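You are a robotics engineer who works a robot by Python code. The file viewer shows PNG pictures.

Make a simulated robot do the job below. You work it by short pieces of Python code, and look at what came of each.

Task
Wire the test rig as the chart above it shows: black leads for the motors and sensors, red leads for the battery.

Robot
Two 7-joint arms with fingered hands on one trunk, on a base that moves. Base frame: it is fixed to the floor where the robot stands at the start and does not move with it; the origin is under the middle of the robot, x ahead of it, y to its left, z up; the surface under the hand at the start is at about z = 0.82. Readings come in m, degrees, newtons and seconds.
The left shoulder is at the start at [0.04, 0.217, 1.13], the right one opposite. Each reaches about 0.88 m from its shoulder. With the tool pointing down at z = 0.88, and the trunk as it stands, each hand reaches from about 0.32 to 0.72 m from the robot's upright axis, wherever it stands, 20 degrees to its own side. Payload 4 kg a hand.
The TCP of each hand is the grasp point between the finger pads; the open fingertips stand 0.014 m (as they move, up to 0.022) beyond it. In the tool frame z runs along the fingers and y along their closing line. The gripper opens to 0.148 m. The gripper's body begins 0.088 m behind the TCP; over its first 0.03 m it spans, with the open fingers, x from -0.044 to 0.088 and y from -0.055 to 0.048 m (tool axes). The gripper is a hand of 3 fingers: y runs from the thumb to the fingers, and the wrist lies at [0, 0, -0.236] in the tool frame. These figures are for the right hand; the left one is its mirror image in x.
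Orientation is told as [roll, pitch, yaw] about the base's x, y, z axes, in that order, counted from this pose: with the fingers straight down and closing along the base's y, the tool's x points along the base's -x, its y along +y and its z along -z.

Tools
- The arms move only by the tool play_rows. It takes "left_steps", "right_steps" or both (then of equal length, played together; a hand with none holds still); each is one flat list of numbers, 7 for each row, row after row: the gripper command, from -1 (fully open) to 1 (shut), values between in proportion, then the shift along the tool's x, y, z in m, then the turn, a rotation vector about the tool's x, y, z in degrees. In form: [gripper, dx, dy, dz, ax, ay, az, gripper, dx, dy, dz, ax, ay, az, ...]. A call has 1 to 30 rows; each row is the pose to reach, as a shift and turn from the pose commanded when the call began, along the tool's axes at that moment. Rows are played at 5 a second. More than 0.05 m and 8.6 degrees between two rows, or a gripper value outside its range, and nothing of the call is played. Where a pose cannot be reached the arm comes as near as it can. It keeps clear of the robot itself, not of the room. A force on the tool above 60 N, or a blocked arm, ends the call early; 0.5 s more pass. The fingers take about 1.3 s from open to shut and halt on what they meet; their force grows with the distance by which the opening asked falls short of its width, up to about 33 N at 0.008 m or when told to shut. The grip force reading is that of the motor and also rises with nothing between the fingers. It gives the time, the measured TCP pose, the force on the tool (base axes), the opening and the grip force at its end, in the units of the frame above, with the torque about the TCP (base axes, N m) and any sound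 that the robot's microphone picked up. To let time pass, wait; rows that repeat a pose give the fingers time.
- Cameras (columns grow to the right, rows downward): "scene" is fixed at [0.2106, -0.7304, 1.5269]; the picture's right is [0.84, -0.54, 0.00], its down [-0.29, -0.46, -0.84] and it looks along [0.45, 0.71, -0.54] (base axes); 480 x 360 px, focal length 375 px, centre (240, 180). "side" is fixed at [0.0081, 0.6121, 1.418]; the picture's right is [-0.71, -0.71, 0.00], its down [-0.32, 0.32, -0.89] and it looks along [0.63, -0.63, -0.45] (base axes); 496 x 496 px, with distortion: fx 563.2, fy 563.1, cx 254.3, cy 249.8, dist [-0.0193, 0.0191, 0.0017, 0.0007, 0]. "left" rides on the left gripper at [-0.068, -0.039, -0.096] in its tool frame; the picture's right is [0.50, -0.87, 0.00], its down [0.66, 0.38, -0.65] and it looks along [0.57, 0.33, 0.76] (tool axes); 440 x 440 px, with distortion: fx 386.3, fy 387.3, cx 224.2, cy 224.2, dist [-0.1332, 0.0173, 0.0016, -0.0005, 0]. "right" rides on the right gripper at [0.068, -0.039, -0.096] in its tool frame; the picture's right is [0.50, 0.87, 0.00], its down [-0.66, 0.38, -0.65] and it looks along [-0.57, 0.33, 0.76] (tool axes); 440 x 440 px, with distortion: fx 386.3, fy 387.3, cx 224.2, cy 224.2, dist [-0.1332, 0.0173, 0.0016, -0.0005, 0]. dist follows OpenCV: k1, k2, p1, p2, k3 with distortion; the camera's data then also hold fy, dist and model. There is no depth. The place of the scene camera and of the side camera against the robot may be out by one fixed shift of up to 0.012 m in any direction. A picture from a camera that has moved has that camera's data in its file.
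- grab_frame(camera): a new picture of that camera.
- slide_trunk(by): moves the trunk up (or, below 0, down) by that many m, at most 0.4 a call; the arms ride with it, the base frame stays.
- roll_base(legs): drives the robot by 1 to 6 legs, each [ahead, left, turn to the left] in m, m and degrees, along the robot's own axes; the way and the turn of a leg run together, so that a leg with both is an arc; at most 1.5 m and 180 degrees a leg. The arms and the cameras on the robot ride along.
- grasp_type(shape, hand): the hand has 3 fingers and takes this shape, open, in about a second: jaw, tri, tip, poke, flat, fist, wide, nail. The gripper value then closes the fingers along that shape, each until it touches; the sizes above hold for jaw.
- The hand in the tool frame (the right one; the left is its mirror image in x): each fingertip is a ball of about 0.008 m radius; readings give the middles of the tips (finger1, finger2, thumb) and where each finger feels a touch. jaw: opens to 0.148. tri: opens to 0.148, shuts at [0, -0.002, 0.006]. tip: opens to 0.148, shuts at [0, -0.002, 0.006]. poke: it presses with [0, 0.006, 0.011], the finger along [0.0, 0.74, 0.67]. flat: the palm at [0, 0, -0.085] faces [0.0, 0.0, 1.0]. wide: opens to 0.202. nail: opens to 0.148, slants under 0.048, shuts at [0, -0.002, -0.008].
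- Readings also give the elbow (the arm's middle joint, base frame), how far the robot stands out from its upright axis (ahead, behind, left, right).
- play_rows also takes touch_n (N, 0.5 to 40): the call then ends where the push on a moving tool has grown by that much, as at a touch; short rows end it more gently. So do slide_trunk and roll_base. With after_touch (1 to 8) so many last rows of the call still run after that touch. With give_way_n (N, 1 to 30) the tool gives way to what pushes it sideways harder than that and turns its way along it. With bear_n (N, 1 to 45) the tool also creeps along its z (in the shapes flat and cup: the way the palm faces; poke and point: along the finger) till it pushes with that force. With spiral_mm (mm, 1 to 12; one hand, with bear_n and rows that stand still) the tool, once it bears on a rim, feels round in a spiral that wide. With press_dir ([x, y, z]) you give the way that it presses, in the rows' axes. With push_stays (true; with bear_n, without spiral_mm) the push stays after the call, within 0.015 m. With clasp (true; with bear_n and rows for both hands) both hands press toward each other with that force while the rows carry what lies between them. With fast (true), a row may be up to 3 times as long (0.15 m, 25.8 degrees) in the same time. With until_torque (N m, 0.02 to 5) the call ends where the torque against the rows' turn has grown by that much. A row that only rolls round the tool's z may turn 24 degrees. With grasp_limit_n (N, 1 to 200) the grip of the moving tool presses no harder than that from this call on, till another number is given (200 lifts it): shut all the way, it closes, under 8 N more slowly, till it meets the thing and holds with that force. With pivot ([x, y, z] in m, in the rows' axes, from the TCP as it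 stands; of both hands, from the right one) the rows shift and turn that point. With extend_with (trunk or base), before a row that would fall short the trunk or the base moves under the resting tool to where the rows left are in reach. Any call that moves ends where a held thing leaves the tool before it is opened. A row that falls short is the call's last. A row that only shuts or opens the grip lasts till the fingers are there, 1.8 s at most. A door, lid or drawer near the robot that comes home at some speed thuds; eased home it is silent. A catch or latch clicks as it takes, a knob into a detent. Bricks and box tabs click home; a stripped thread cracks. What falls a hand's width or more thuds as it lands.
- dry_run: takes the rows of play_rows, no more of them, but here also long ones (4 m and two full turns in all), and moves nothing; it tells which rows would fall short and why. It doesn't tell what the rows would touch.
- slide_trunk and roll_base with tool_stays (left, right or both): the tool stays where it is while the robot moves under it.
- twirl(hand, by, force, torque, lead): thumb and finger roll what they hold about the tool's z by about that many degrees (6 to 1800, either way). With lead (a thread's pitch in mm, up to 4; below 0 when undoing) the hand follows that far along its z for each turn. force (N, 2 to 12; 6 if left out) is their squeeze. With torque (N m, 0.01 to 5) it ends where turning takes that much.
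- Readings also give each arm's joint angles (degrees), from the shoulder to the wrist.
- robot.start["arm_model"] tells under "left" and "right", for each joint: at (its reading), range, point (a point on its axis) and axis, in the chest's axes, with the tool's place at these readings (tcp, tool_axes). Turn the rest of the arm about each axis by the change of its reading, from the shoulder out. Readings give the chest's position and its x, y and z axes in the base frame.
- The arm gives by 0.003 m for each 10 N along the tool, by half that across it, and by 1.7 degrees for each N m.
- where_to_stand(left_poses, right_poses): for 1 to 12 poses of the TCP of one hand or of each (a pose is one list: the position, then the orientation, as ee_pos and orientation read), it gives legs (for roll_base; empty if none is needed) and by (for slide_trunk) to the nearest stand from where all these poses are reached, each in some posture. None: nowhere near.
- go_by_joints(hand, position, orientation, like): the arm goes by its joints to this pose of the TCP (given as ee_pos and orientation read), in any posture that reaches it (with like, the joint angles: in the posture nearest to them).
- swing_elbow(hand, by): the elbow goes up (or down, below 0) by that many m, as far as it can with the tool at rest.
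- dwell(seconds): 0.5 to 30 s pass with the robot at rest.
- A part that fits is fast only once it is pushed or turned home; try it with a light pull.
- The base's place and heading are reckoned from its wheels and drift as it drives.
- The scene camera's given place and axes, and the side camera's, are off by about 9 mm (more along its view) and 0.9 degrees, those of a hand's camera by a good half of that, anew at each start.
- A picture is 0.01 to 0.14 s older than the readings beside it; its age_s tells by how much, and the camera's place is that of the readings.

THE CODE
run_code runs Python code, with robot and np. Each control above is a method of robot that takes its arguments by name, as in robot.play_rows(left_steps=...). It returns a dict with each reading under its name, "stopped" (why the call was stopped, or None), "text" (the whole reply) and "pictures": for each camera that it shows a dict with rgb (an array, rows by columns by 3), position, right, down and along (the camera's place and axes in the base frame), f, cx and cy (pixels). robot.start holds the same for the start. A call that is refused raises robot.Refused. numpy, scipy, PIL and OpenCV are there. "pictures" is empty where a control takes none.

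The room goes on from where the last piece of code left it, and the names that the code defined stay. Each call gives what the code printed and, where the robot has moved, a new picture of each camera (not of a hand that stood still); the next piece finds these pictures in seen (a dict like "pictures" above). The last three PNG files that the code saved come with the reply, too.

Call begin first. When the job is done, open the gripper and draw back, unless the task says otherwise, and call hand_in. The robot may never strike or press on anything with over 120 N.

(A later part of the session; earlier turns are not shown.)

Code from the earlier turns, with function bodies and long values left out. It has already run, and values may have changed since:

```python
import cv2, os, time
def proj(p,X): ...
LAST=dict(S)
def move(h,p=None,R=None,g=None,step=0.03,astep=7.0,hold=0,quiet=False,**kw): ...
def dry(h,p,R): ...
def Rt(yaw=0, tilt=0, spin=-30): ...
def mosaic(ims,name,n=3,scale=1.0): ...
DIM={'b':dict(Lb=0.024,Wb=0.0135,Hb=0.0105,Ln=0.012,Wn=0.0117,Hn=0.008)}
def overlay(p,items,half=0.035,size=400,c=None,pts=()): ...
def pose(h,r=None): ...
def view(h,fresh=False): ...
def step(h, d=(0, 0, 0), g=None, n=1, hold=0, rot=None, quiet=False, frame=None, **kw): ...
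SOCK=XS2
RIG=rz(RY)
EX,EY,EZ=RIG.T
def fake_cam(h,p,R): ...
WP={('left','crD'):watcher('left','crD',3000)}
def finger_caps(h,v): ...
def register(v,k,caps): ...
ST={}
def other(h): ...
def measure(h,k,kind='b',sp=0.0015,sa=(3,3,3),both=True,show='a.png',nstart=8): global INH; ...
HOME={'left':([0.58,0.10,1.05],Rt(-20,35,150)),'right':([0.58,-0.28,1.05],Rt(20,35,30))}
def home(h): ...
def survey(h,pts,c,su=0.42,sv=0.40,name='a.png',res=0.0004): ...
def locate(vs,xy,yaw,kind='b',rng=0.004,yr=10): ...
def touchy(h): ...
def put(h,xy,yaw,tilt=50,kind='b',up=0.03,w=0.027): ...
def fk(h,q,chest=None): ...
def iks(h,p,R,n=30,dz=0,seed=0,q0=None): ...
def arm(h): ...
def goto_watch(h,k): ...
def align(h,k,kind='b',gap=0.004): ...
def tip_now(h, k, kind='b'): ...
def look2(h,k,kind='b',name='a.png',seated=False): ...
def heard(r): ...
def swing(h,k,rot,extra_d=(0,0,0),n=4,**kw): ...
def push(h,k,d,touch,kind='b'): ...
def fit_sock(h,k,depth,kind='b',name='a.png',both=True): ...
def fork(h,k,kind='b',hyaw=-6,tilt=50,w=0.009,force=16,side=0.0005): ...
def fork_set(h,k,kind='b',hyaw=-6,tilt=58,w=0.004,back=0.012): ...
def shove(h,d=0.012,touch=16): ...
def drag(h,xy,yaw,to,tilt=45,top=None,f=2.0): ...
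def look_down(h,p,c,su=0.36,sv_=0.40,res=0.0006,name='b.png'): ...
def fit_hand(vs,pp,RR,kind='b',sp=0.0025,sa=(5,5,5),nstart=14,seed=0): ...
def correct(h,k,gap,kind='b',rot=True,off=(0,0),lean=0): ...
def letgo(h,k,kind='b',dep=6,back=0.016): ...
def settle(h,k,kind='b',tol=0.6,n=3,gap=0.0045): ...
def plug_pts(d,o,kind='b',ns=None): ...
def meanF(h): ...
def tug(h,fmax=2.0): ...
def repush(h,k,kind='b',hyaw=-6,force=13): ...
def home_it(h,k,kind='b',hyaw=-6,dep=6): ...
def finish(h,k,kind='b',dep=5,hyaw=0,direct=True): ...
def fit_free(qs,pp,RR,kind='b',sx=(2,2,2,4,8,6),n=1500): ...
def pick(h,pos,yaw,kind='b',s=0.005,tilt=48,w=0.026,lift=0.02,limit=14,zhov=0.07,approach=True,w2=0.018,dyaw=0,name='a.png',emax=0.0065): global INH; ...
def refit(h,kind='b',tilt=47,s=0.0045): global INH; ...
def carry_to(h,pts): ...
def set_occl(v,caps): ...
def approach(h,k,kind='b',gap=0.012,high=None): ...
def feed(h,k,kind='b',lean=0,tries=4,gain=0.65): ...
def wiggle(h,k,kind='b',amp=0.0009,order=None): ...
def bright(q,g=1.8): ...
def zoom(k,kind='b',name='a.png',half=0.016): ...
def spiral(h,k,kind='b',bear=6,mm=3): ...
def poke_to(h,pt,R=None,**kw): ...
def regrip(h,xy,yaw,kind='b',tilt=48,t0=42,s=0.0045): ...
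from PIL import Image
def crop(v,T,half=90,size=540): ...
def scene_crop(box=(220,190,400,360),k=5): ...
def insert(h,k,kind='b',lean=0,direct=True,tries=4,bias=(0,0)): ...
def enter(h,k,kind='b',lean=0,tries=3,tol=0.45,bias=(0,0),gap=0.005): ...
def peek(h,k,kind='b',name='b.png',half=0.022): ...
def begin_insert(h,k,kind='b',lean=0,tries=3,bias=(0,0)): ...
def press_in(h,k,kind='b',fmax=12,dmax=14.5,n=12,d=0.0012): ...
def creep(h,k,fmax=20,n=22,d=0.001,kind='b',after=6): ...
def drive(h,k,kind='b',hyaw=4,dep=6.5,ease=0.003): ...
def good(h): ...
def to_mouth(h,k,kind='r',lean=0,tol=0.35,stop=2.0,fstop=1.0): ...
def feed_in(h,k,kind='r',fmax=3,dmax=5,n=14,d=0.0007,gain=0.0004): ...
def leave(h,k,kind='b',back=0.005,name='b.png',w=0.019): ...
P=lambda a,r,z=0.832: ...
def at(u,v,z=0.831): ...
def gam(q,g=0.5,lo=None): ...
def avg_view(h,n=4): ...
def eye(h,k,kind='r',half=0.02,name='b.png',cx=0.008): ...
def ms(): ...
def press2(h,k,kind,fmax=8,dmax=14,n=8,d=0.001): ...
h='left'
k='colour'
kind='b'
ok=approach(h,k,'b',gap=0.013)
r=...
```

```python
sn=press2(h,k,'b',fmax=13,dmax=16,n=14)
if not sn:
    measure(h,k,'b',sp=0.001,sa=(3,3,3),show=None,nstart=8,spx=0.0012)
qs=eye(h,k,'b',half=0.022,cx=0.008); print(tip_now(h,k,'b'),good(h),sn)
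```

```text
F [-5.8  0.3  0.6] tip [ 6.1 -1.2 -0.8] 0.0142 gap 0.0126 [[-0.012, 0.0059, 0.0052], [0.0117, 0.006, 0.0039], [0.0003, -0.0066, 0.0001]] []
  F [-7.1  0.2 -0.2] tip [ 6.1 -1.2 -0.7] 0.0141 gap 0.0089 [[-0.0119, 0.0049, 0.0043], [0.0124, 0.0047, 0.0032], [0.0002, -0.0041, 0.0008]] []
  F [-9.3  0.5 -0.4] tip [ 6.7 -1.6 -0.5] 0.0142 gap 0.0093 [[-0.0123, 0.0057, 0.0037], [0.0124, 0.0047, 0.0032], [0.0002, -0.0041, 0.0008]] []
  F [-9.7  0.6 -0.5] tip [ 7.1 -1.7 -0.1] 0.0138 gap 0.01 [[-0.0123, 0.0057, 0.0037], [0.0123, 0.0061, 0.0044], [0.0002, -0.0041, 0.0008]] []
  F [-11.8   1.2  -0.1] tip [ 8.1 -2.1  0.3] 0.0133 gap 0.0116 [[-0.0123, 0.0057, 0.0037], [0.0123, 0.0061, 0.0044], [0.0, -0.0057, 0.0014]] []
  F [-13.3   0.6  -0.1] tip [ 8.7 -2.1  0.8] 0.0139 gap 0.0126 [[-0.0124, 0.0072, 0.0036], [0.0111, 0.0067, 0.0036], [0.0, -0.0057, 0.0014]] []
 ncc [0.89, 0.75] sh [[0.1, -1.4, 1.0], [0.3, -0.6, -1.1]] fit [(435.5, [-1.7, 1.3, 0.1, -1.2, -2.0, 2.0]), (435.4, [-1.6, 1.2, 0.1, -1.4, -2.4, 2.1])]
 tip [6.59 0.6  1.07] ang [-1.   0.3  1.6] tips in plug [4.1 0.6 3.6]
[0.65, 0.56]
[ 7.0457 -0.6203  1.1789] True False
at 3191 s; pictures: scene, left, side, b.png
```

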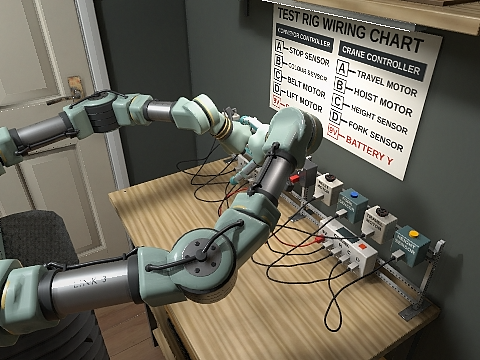

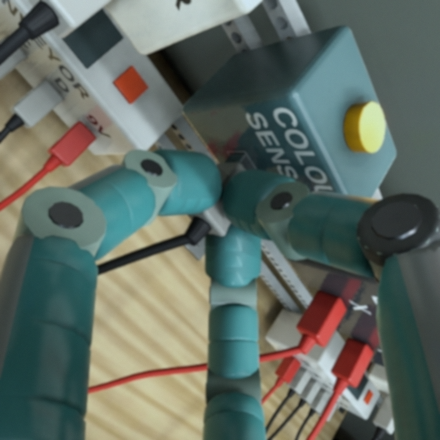

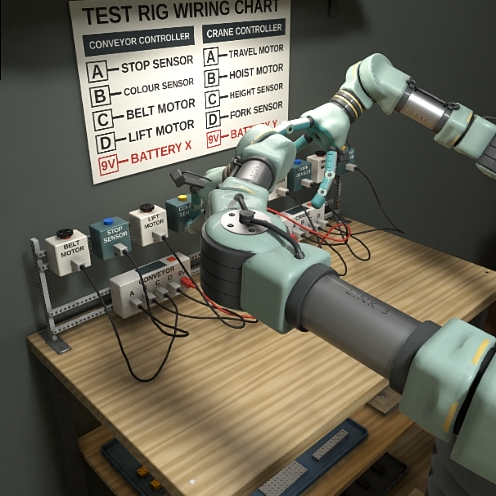

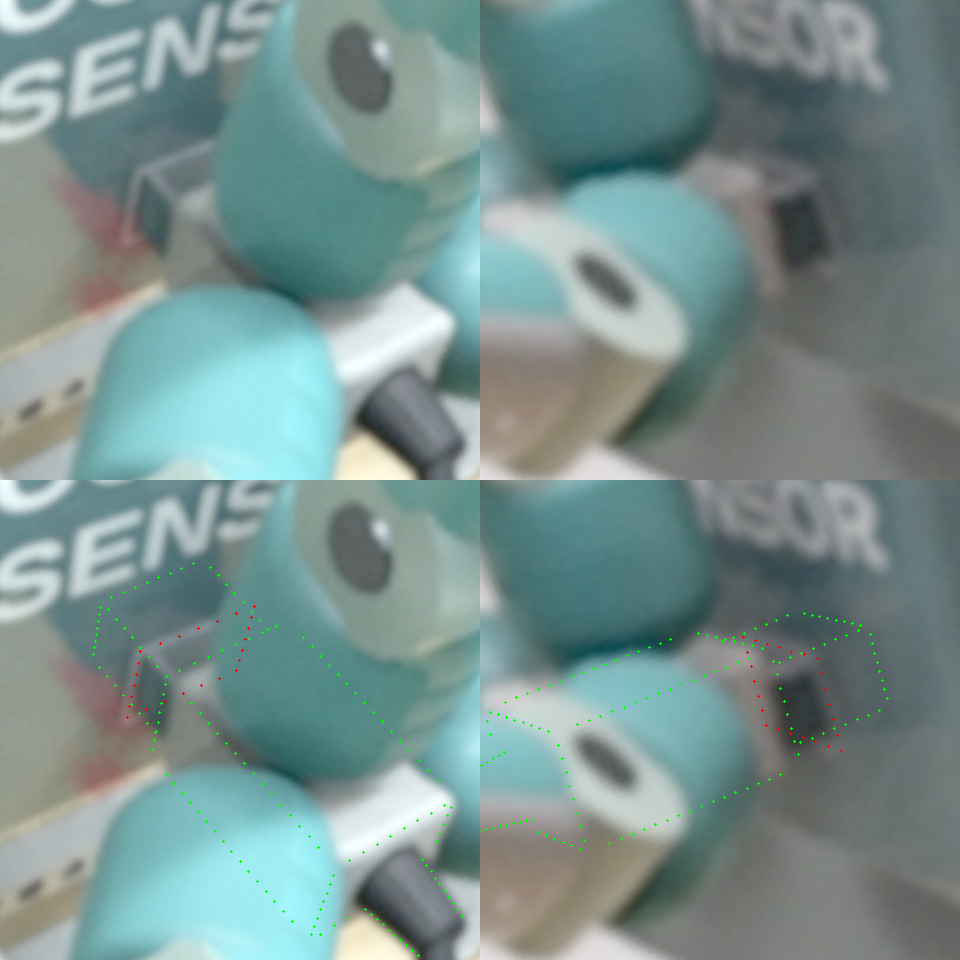

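```python
sn=False
for dx,dy,dz in [(0,0.0006,-0.0003),(0.0003,0.0006,-0.0003),(0.0008,0,0),(0.0005,-0.0005,0),(0.0005,0,0.0004)]:
    r=step(h,EX*dx+EY*dy+EZ*dz,n=1,hold=4,quiet=True); F=RIG.T@meanF(h); print(F.round(1),tip_now(h,k,kind).round(1),LAST[h+'_width'],heard(r))
    if heard(r): sn=True; break
    if F[0]<-16: break
if sn: press2(h,k,'b',fmax=10,dmax=16,n=6)
else: measure(h,k,'b',sp=0.001,sa=(3,3,3),show=None,nstart=8,spx=0.0012)
qs=eye(h,k,'b',half=0.022,cx=0.008); print(tip_now(h,k,'b'),good(h),sn)
```

```text
[-10.8   0.5  -0. ] [ 7.2 -0.1  0.4] 0.015 []
[-11.2  -0.1  -0. ] [7.6 0.1 0.5] 0.0142 []
[-9.9 -0.   0.6] [ 9.  -0.2 -0. ] 0.0141 []
[-9.9  0.7  0.4] [ 9.1 -0.5 -0.1] 0.014 []
[-10.7   0.4  -0.5] [ 9.4 -0.4 -0.5] 0.0143 []
 ncc [0.88, 0.74] sh [[-0.3, -0.2, -0.0], [0.2, -0.5, -1.1]] fit [(422.1, [-1.7, 1.3, 0.6, 0.7, -1.3, 2.9]), (416.7, [-0.4, -0.5, 0.1, 0.7, 0.4, -0.5])]
 tip [7.92 2.2  0.79] ang [-0.3 -1.1  4.6] tips in plug [ 7.3 -0.2  4.6]
[0.64, 0.56]
[7.6059 1.134  0.2679] False False
at 3197 s; pictures: scene, side, b.png
```

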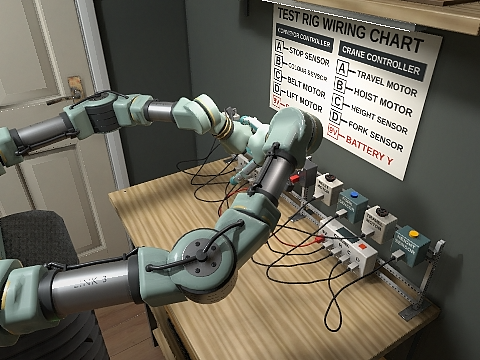

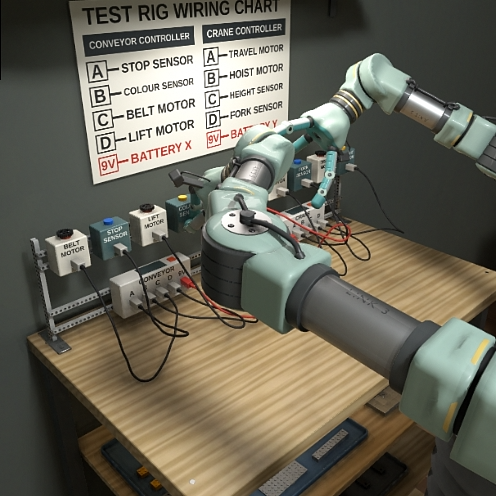

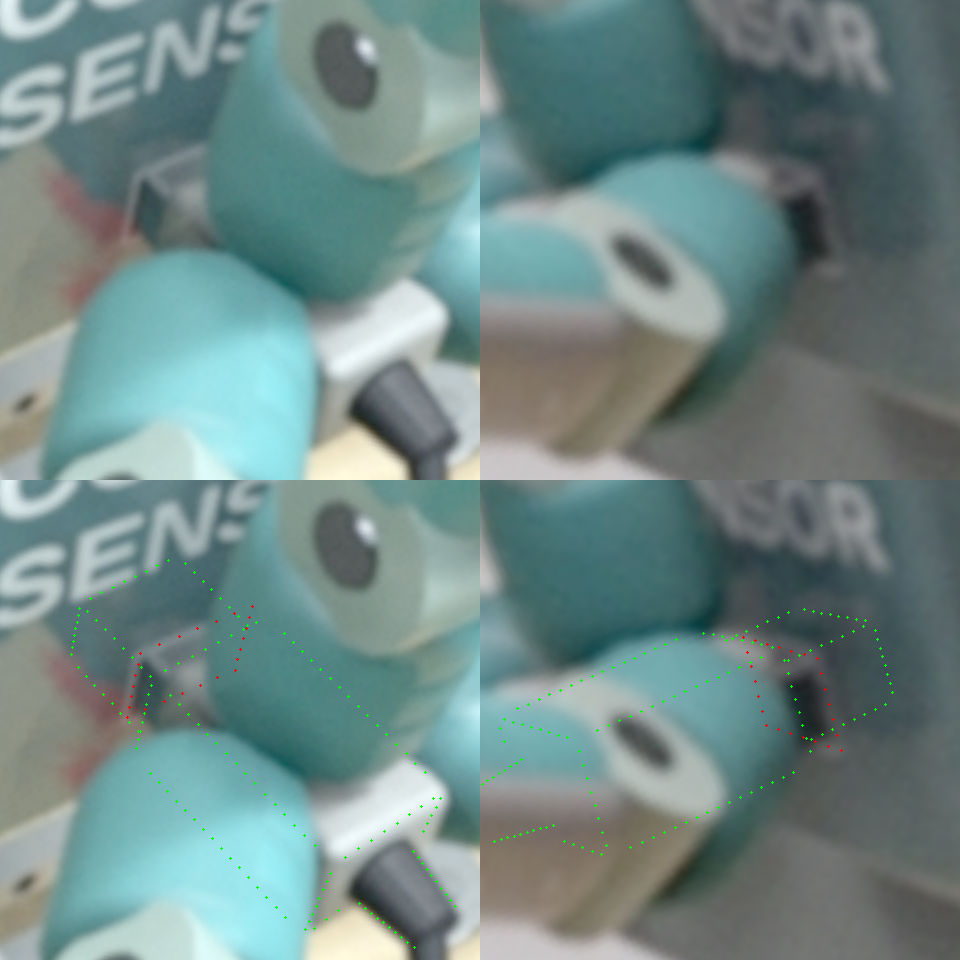

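```python
step(h,-EX*0.003,n=3,hold=2,quiet=True); print(RIG.T@meanF(h))
d=letgo(h,k,'b',dep=7); mosaic(ST['im'],'a.png',2)
```

```text
[-5.7979  0.6207  0.35  ]
 let go [-0.8, 0.0, 0.3] None
 in socket: depth 10.7 pitch 0.5 yaw 0.3 roll 0.9 ncc [0.91, 0.79]
at 3204 s; pictures: scene, left, side, a.png
```

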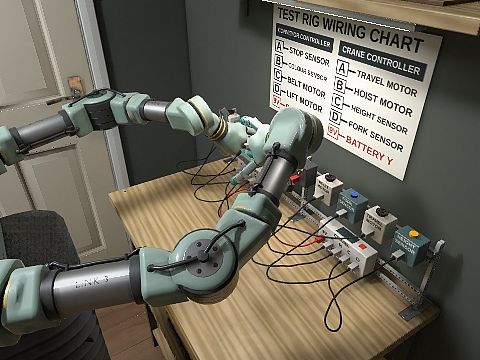

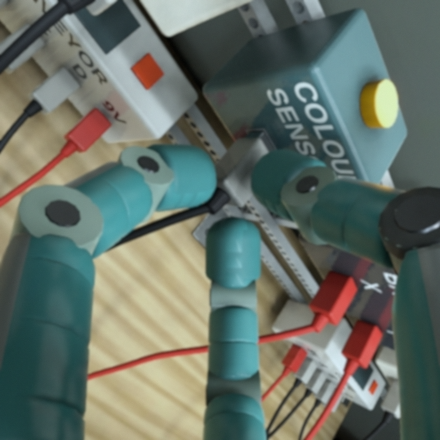

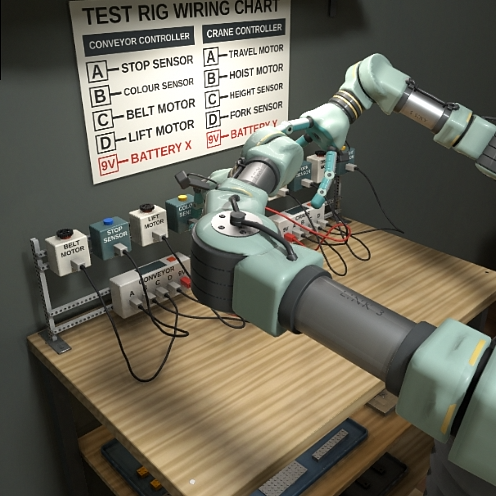

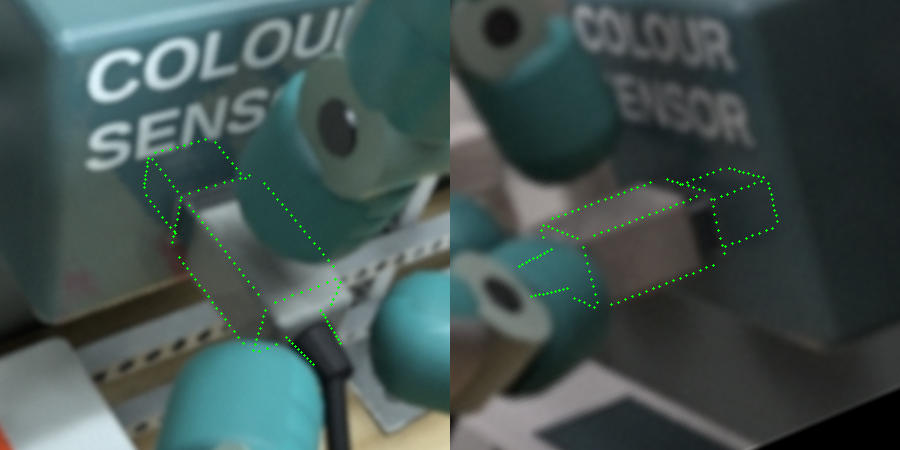

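```python
d=fit_sock(h,k,3.5,'b',name='a.png')
if not 5.5<d<8.5:
    ST['sR']=RIG.copy(); ST['sp']=SOCK[k]-EX*(DIM['b']['Lb']+DIM['b']['Ln']-0.007)
fork_set(h,k,'b',hyaw=4)
vs=[view(h),view(other(h),True)]; qs=[register(v,k,finger_caps(h,vs[0])) for v in vs]
mosaic([overlay(gam(v),[],0.04,480,c=SOCK[k]-EX*0.025) for v in qs],'b.png',2)
```

```text
in socket: depth 7.0 pitch -0.3 yaw 0.7 roll 2.1 ncc [0.91, 0.79]
 fork set [-0.6, -0.2, 0.0] 0.1 [[-0.0087, 0.0048, 0.0057], [0.0086, 0.0052, 0.0057], [-0.0003, -0.0097, 0.0067]] left_touch: [[-0.0031, 0.003, 0.0103], -, -]
at 3207 s; pictures: scene, left, side, a.png, b.png
```

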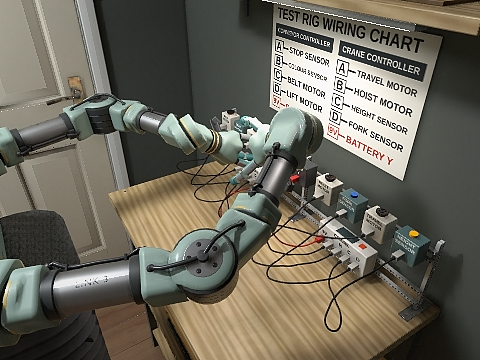

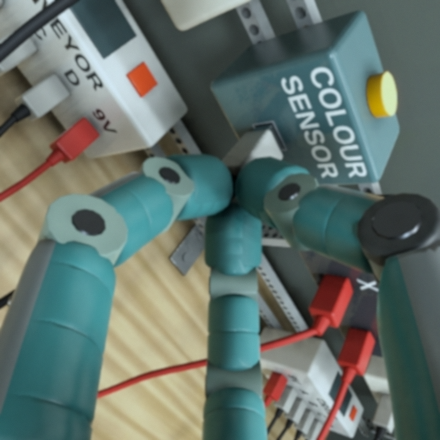

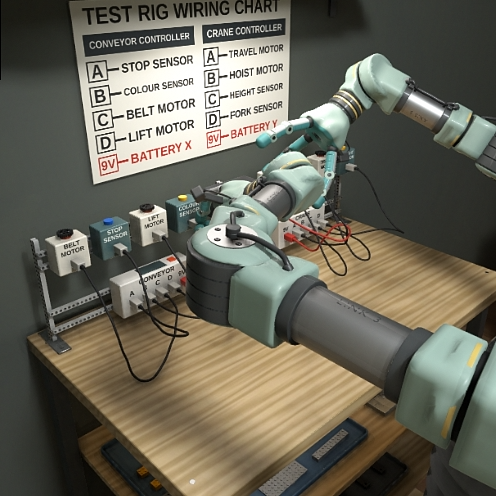

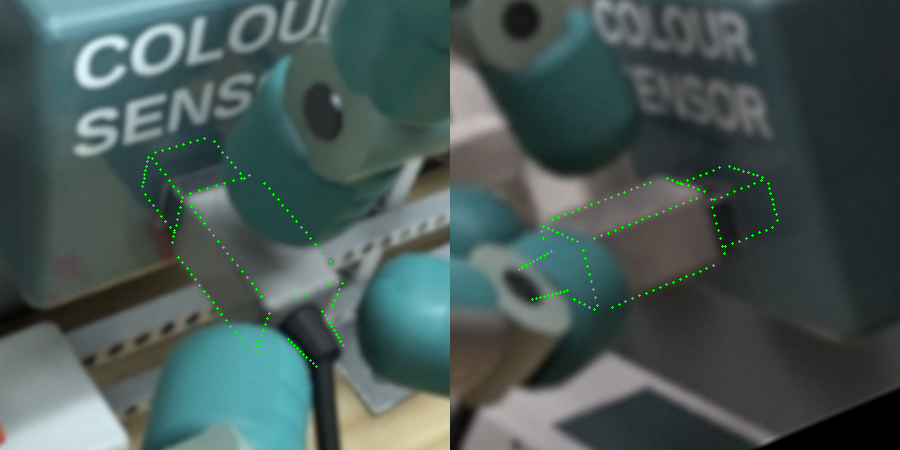

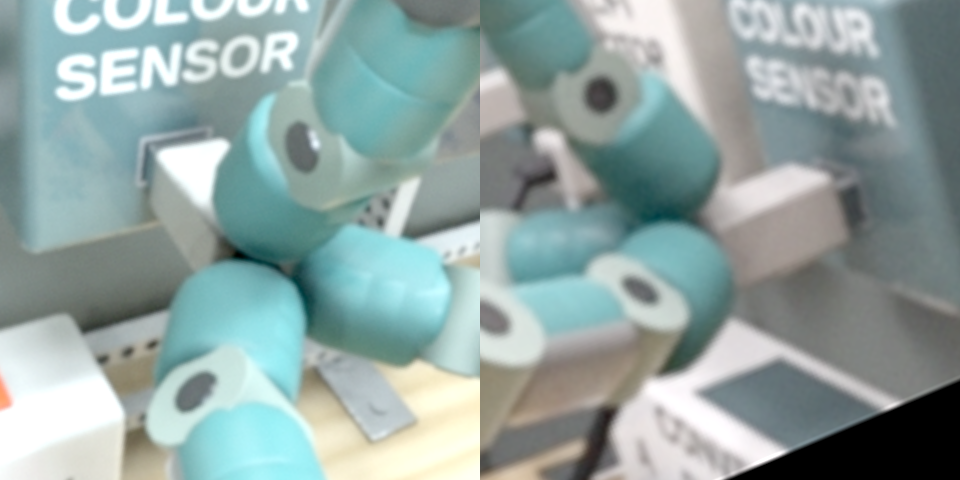

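```python
sn=creep(h,k,fmax=20,n=24,after=13); print(sn)
if sn: leave(h,k,'b',back=0.009)
vs=[view(h),view(other(h),True)]; qs=[register(v,k,finger_caps(h,vs[0])) for v in vs]
mosaic([overlay(gam(v),[],0.035,480,c=SOCK[k]-EX*0.015) for v in qs],'a.png',2)
```

```text
F [-0.8  0.2  0.4] moved [ 1.8 -0.9 -2.2] left_touch: [[-0.003, 0.0038, 0.0101], [0.0023, 0.0042, 0.0084], -] []
  F [-2.2  0.6  0.3] moved [ 3.1 -1.4 -1.2] left_touch: [[-0.0026, 0.0047, 0.0075], [0.0025, 0.0045, 0.0082], -] []
  F [-1.7  0.7 -0.2] moved [ 3.3 -1.5 -1.5] left_touch: [[-0.003, 0.0052, 0.0087], [0.0027, 0.005, 0.0077], -] []
  F [-2.3 -0.1 -0.2] moved [ 5.  -0.7  0.6] left_touch: [[-0.0028, 0.0047, 0.0078], [0.0031, 0.0061, 0.008], -] []
  F [-4.1  0.   0.1] moved [ 4.7 -0.3 -0.1] left_touch: [[-0.0033, 0.0052, 0.007], [0.0029, 0.0051, 0.0078], -] []
  F [-4.6 -0.4  0. ] moved [ 5.2 -1.7  1.2] left_touch: [[-0.0027, 0.0056, 0.0071], [0.004, 0.0055, 0.0109], -] []
  F [-6.4 -0.5 -0.2] moved [ 5.3 -1.7  1. ] left_touch: [[-0.0032, 0.0061, 0.007], [0.005, 0.0048, 0.0126], -] []
  F [-8.1 -0.6 -0.4] moved [ 6.7 -0.  -0.1] left_touch: [[-0.0032, 0.0062, 0.0071], [0.0061, 0.0065, 0.0112], -] []
  F [-8.8 -0.7  0. ] moved [ 7.5 -1.3 -0.7] left_touch: [[-0.0039, 0.005, 0.008], [0.0061, 0.0061, 0.0128], -] []
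  F [-10.   -0.4   0.1] moved [ 7.6 -1.1 -0.5] left_touch: [[-0.004, 0.0055, 0.0097], [0.0052, 0.0069, 0.0127], -] []
  F [-8.1 -0.8  0.1] moved [ 8.3 -3.6 -0.8] left_touch: [[-0.0041, 0.005, 0.01], [0.0057, 0.0051, 0.0118], -] []
  >> heard: snap
  F [-7.7 -0.9 -0.2] moved [ 9.6 -1.4 -0.4] left_touch: [[-0.0041, 0.0048, 0.0106], [0.0064, 0.0051, 0.0128], -] ['heard: snap']
  F [-8.3 -1.3  0.1] moved [10.1 -2.  -0. ] left_touch: [[-0.0053, 0.0061, 0.0096], [0.0058, 0.0059, 0.0131], -] []
  F [-10.2  -0.4   0.2] moved [11.  -1.8 -0.2] left_touch: [[-0.0044, 0.0064, 0.0111], [0.0064, 0.006, 0.0128], -] []
  F [-12.2   0.9  -0. ] moved [10.5 -3.2 -0.2] left_touch: [[-0.0049, 0.0058, 0.0103], [0.0059, 0.006, 0.013], -] []
  F [-12.9   0.1   0.5] moved [10.6 -3.7 -0.2] left_touch: [[-0.0056, 0.0054, 0.0115], [0.0041, 0.0056, 0.0131], -] []
  F [-16.5   0.5   0.2] moved [11.  -0.9  0.2] left_touch: [[-0.0065, 0.0061, 0.0119], [0.0062, 0.0059, 0.0134], -] []
True
 eased [0.8, 0.1, 1.2]
 left [0.0, 0.1, 0.2] None
 in socket: depth 10.8 pitch -2.8 yaw 0.4 roll 1.7 ncc [0.89, 0.82]
at 3234 s; pictures: scene, left, side, b.png, a.png
```

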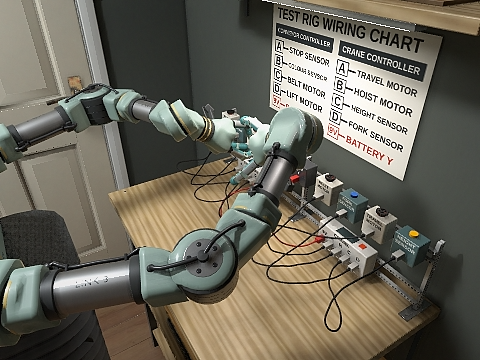

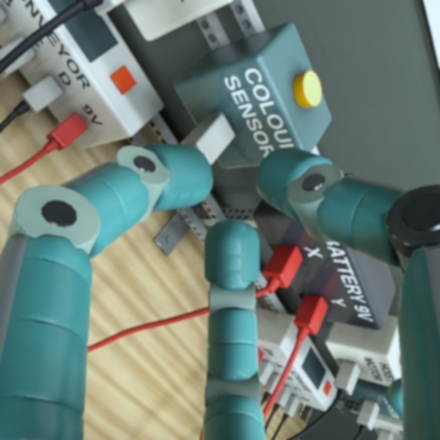

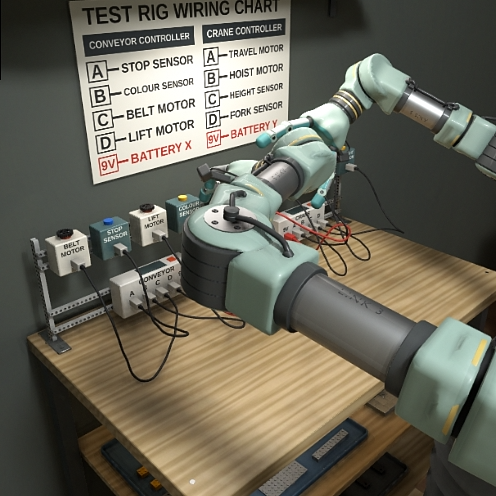

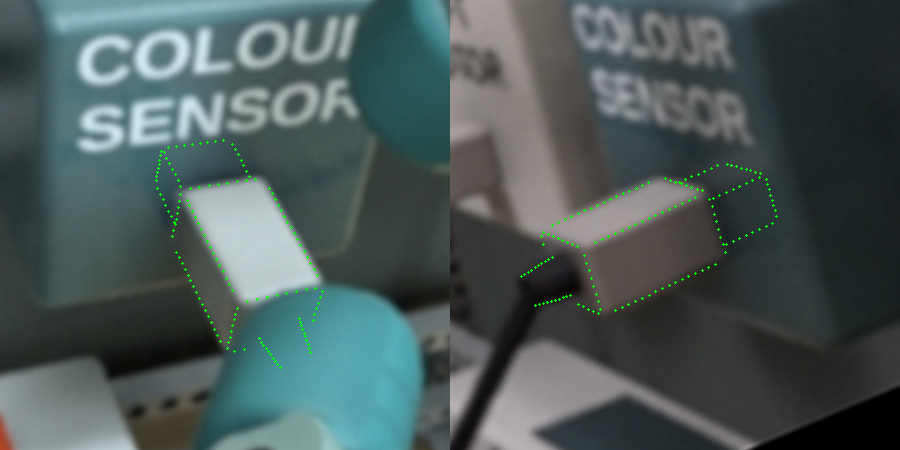

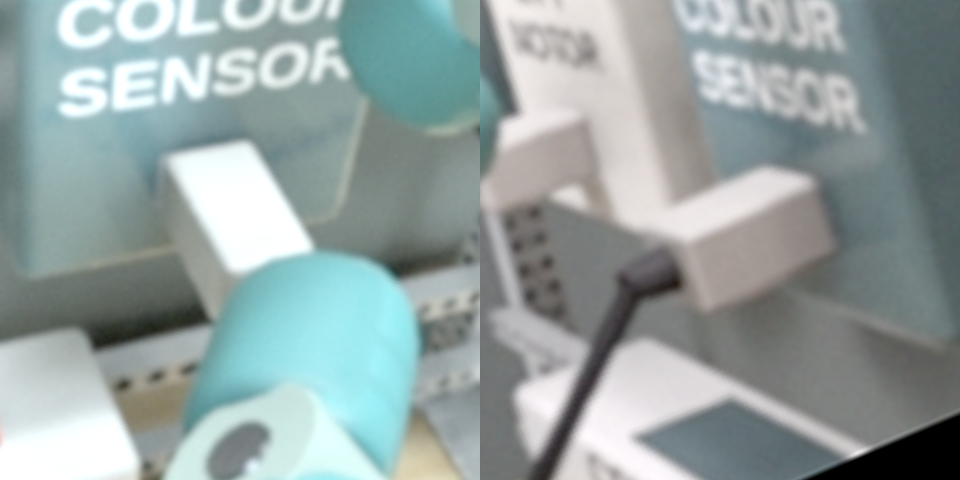

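```python
step('right',-EX*0.03-EY*0.08+EZ*0.025,n=5,quiet=True)
step('left',-EX*0.06+EZ*0.03,n=5,quiet=True)
move('right',[0.52,-0.36,1.10],HOME['right'][1],quiet=True)
move('left',[0.52,0.20,1.10],HOME['left'][1],g=-1,quiet=True); arm('left'); arm('right')
print({k_:np.round(v,3).tolist() for k_,v in SOCK.items()})
```

```text
left [115.4, 50.7, -81.3, 114.1, 122.6, -101.4, -42.2] elbow [0.2657, 0.4805, 1.1982]
right [105.2, 66.6, -68.5, 103.6, 128.1, -108.8, -65.8] elbow [0.2016, -0.5409, 1.1373]
{'batX': [0.778, -0.071, 0.985], 'batY': [0.777, -0.121, 0.985], 'belt': [0.786, 0.256, 0.985], 'colour': [0.78, 0.022, 0.985], 'cr9': [0.774, -0.24, 0.87], 'crA': [0.773, -0.268, 0.87], 'crB': [0.772, -0.296, 0.87], 'crC': [0.772, -0.324, 0.87], 'crD': [0.771, -0.351, 0.87], 'cv9': [0.781, 0.048, 0.87], 'cvA': [0.784, 0.16, 0.87], 'cvB': [0.783, 0.132, 0.87], 'cvC': [0.783, 0.104, 0.87], 'cvD': [0.782, 0.076, 0.87], 'fork': [0.772, -0.291, 0.985], 'height': [0.768, -0.447, 0.985], 'hoist': [0.774, -0.213, 0.985], 'lift': [0.782, 0.1, 0.985], 'stop': [0.784, 0.178, 0.985], 'travel': [0.77, -0.369, 0.985]}
at 3242 s; pictures: scene, right, left, side
```

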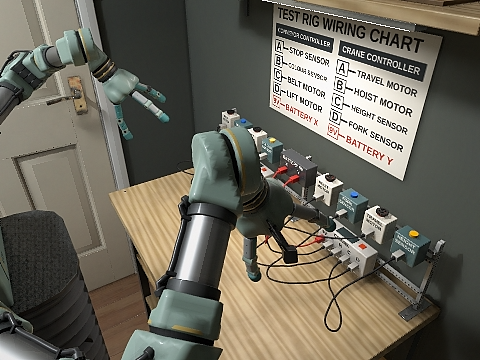

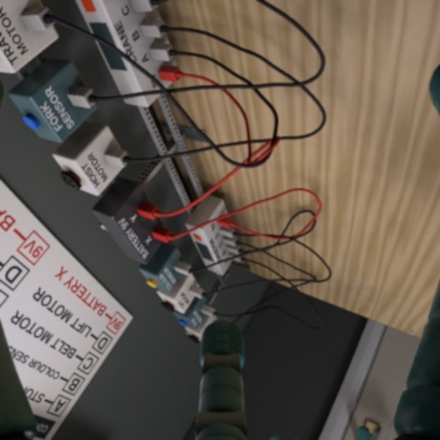

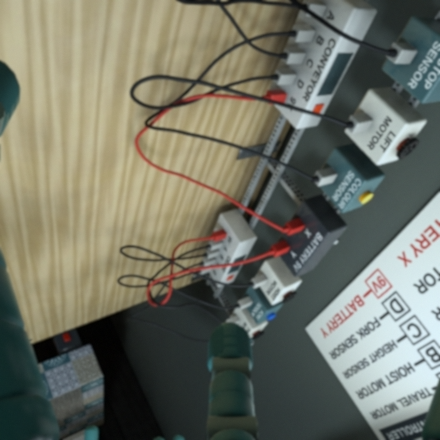

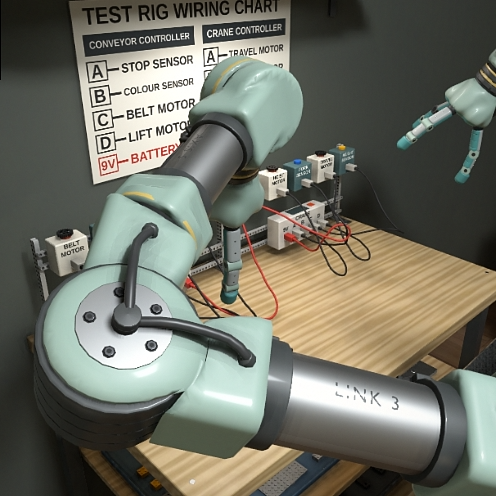

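```python
def upright(v,T,half,size=900,aspect=1.0):
    d=np.array(T)-v['position']; L=np.linalg.norm(d); a=d/L; r=np.cross(a,[0,0,1.]); r/=np.linalg.norm(r); dn=np.cross(a,r)
    W=int(size*aspect); xs=(np.arange(W)-W/2)/(size/2)*half; ys=(np.arange(size)-size/2)/(size/2)*half
    P=np.array(T)+xs[None,:,None]*r+ys[:,None,None]*dn
    uv=proj(v,P.reshape(-1,3)).reshape(size,W,2).astype(np.float32)
    return cv2.remap(gam(v,0.7)['rgb'],uv[...,0],uv[...,1],cv2.INTER_CUBIC)
def aim(h,p,T):
    best=None
    for yw in range(-40,41,5):
        for tl in range(10,56,5):
            R=Rt(yw,tl,90); c=fake_cam(h,np.array(p),R); d=np.array(T)-c['position']
            if d@c['along']/np.linalg.norm(d)<0.8: continue
            e=np.linalg.norm(proj(c,np.array(T))[0]-[224,160])
            if best is None or e<best[0]: best=(e,yw,tl)
    print(best); return Rt(best[1],best[2],90)
T=[0.73,0.13,0.89]
for nm,p in (('a.png',[0.50,0.20,1.04]),('b.png',[0.53,0.33,1.04])):
    move('left',p,aim('left',p,T),hold=2,quiet=True); arm('left')
    Image.fromarray(upright(view('left',True),T,0.17,900,1.2)).save(nm)
```

```text
(np.float64(60.236400187646666), 20, 55)
left [121.2, 36.2, -104.6, 137.1, 105.7, -126.0, -19.1] elbow [0.3109, 0.4093, 1.2382]
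(np.float64(82.51364996510989), -10, 55)
left [99.3, 75.9, -80.8, 128.3, 84.8, -74.9, -109.5] elbow [0.1538, 0.5637, 1.1066]
at 3247 s; pictures: scene, left, side, a.png, b.png
```

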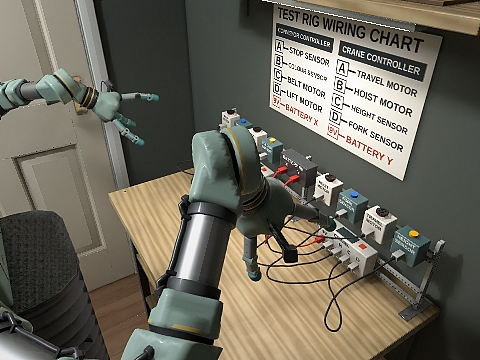

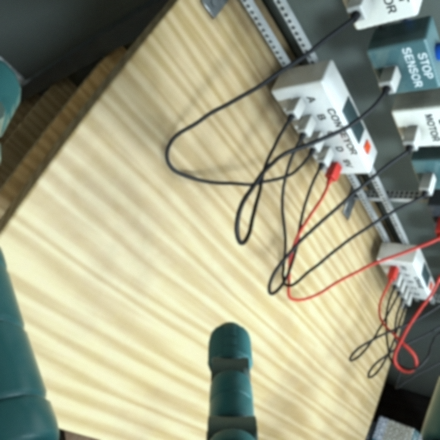

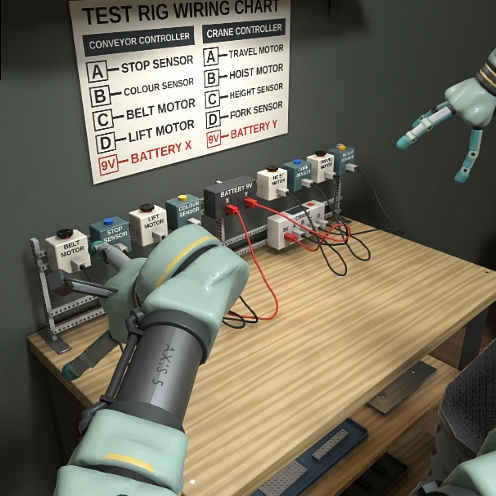

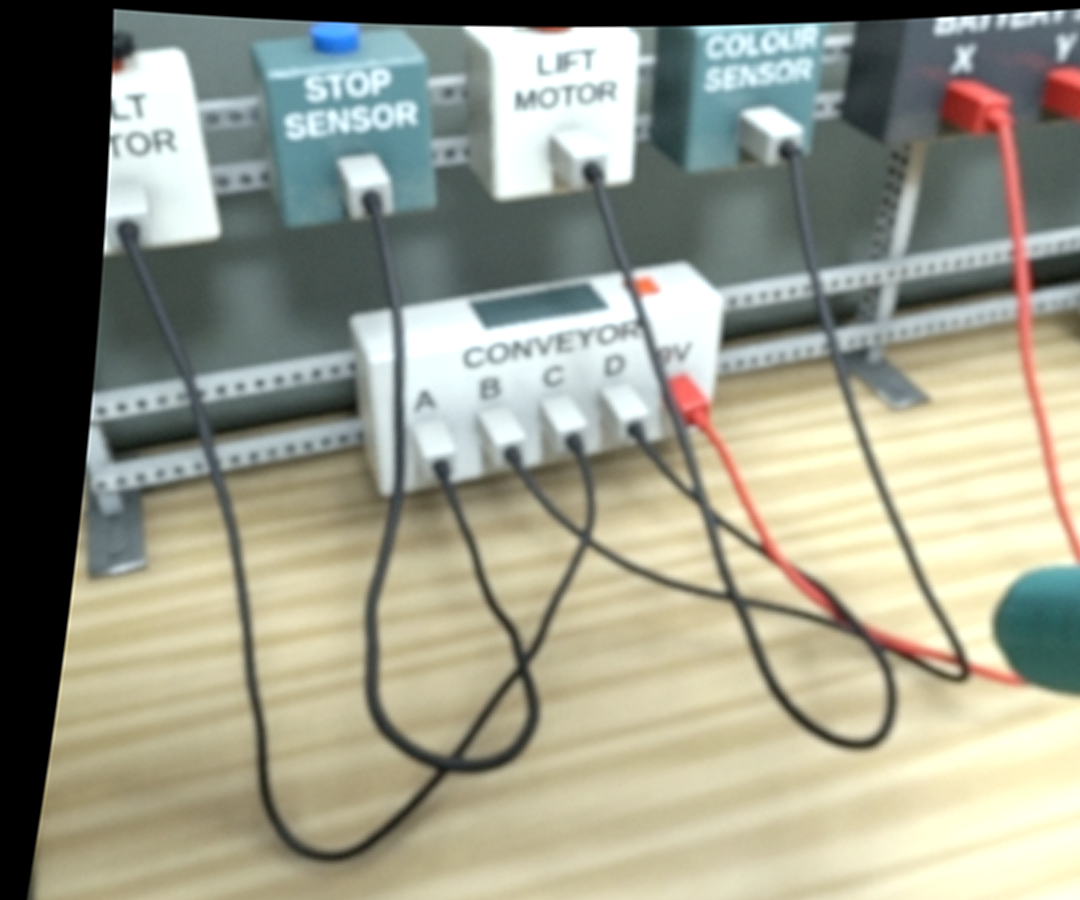

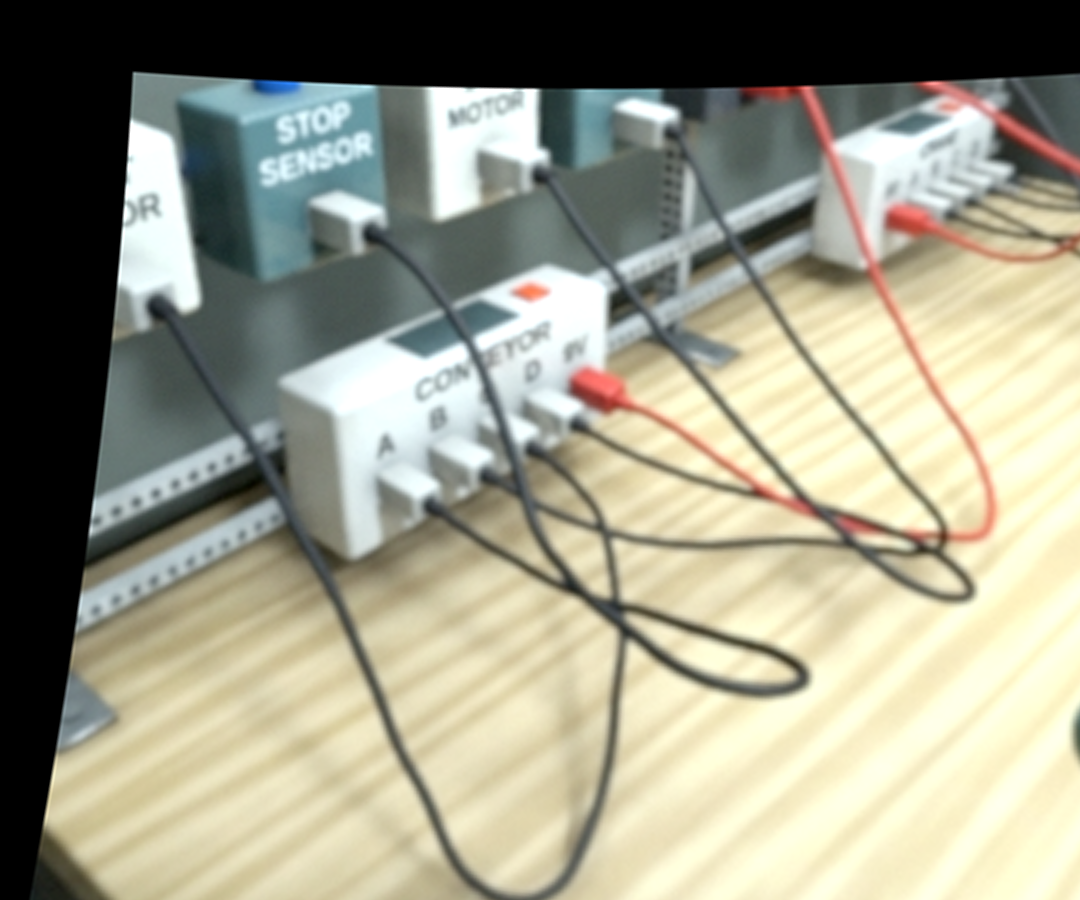

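```python
T=[0.72,-0.30,0.90]
for nm,p in (('a.png',[0.47,-0.36,1.05]),('b.png',[0.50,-0.47,1.05])):
    R=aim('right',p,T); t=dry('right',p,R); print(t[:120])
    move('right',p,R,hold=2,quiet=True); arm('right')
    Image.fromarray(upright(view('right',True),T,0.19,900,1.2)).save(nm)
```

```text
(np.float64(69.08661021875996), -20, 55)
every row is in reach
right fingertips at the last pose, as now bent (base frame): [[0.427, -0.422, 1.013], [0.475, -0.2
right [101.7, 70.1, -76.6, 142.4, 99.9, -125.1, -52.9] elbow [0.1883, -0.5505, 1.1215]
(np.float64(80.17122592248884), 0, 55)
every row is in reach
right fingertips at the last pose, as now bent (base frame): [[0.481, -0.541, 1.014], [0.481, -0.3
right [89.1, 90.2, -67.4, 120.2, 91.7, -72.3, -125.1] elbow [0.0654, -0.5807, 1.0957]
at 3251 s; pictures: scene, right, side, a.png, b.png
```

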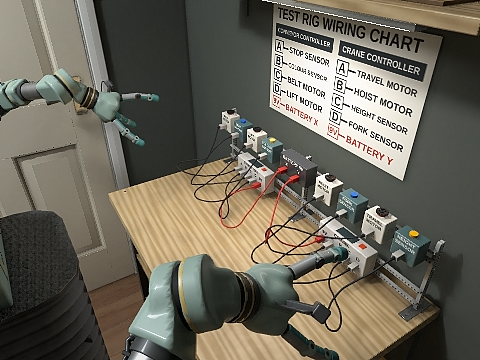

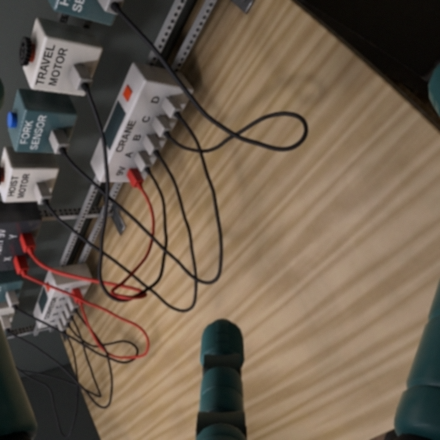

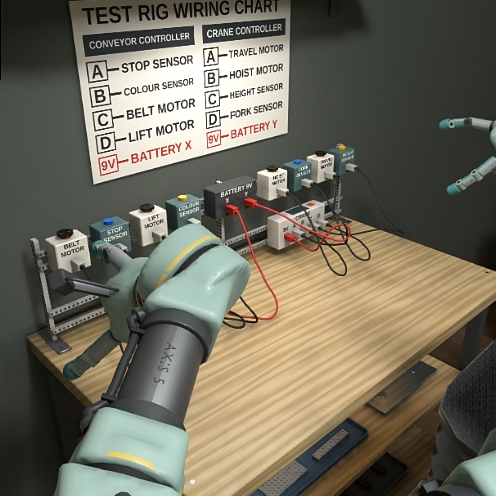

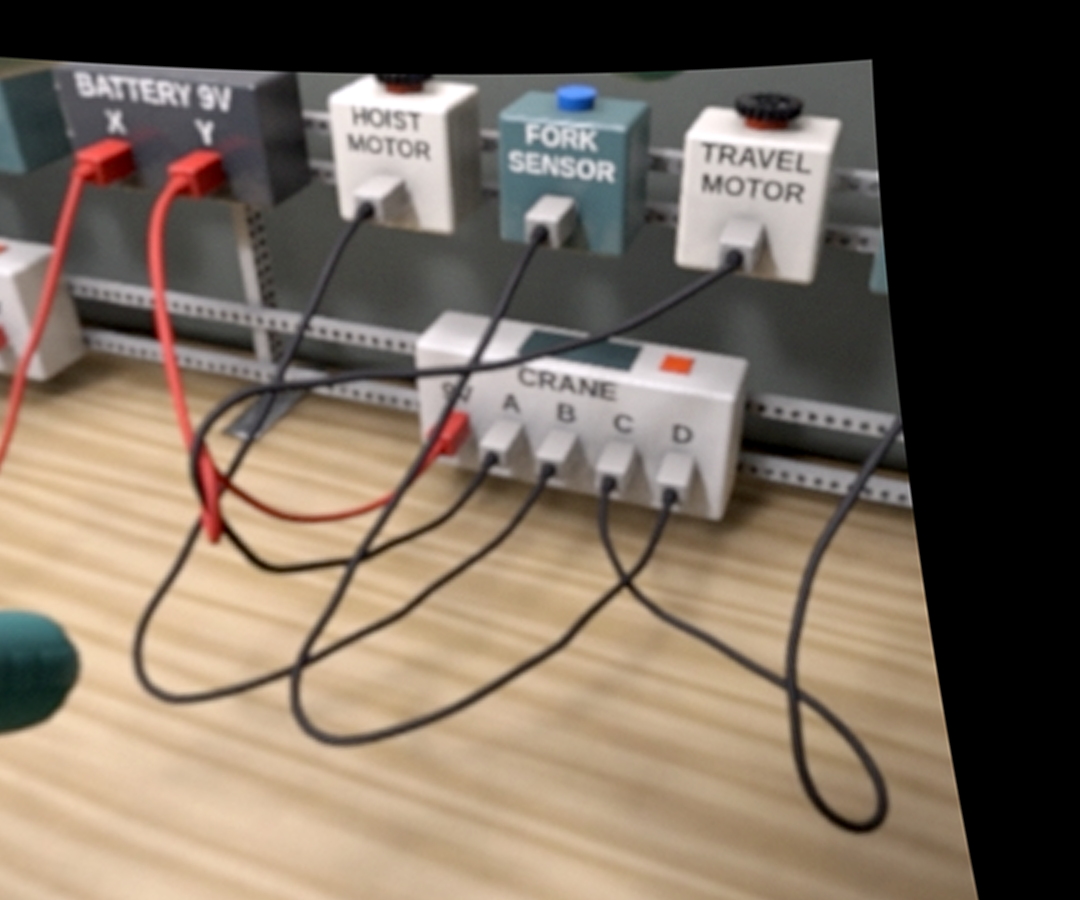

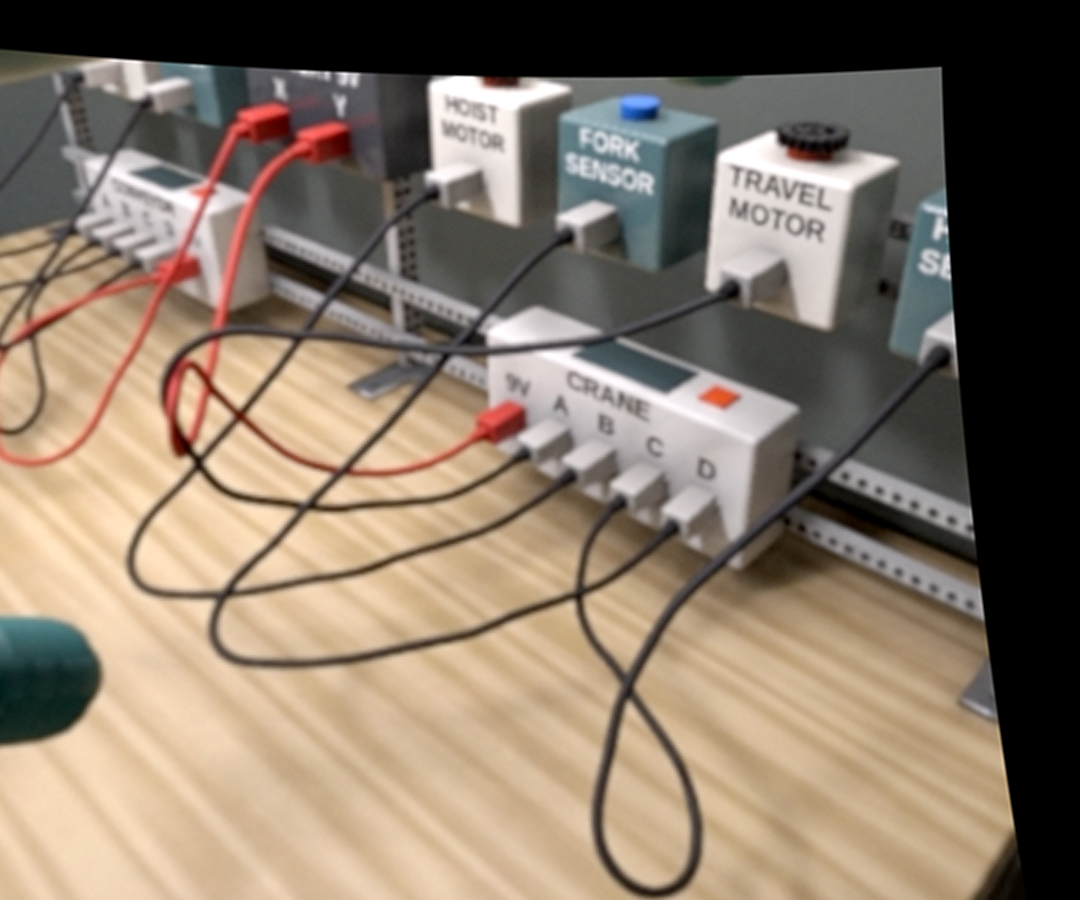

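```python
def aim2(h,p,T,yr=(-45,46)):
    best=None
    for yw in range(yr[0],yr[1],5):
        for tl in range(10,61,5):
            R=Rt(yw,tl,90); c=fake_cam(h,np.array(p),R); d=np.array(T)-c['position']
            if d@c['along']/np.linalg.norm(d)<0.8: continue
            e=np.linalg.norm(proj(c,np.array(T))[0]-[224,170])
            if best is None or e<best[0]: best=(e,yw,tl)
    print(best); return Rt(best[1],best[2],90)
VW={}
for h_,p,T,key in (('left',[0.58,0.33,1.06],[0.77,0.17,0.94],'L1'),('right',[0.57,-0.50,1.06],[0.76,-0.35,0.94],'R1'),('left',[0.58,0.14,1.07],[0.77,-0.02,0.95],'L2'),('right',[0.58,-0.36,1.07],[0.76,-0.21,0.94],'R2')):
    R=aim2(h_,p,T); t=dry(h_,p,R)
    if 'every row is in reach' not in t: print(t[:300]); continue
    move(h_,p,R,hold=2,quiet=True,touch_n=5); VW[key]=view(h_,True)
def gallery(items,name,cols=5):
    ims=[]
    for k_,key in items:
        im=upright(VW[key],SOCK[k_]-EX*0.012,0.026,270); cv2.putText(im,k_,(5,20),cv2.FONT_HERSHEY_SIMPLEX,0.7,(255,255,0),2); ims.append(im)
    mosaic(ims,name,cols)
gallery([('belt','L1'),('stop','L1'),('lift','L1'),('colour','L2'),('batX','L2'),('cvA','L1'),('cvB','L1'),('cvC','L1'),('cvD','L1'),('cv9','L1')],'a.png')
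gallery([('batY','R2'),('hoist','R2'),('fork','R1'),('travel','R1'),('height','R1'),('cr9','R2'),('crA','R1'),('crB','R1'),('crC','R1'),('crD','R1')],'b.png')
```

```text
(np.float64(70.36309755930071), -5, 60)
(np.float64(67.04042555298376), 5, 60)
(np.float64(70.36309755930071), -5, 60)
(np.float64(53.904543036786684), 5, 60)
at 3273 s; pictures: scene, right, left, side, a.png, b.png
```

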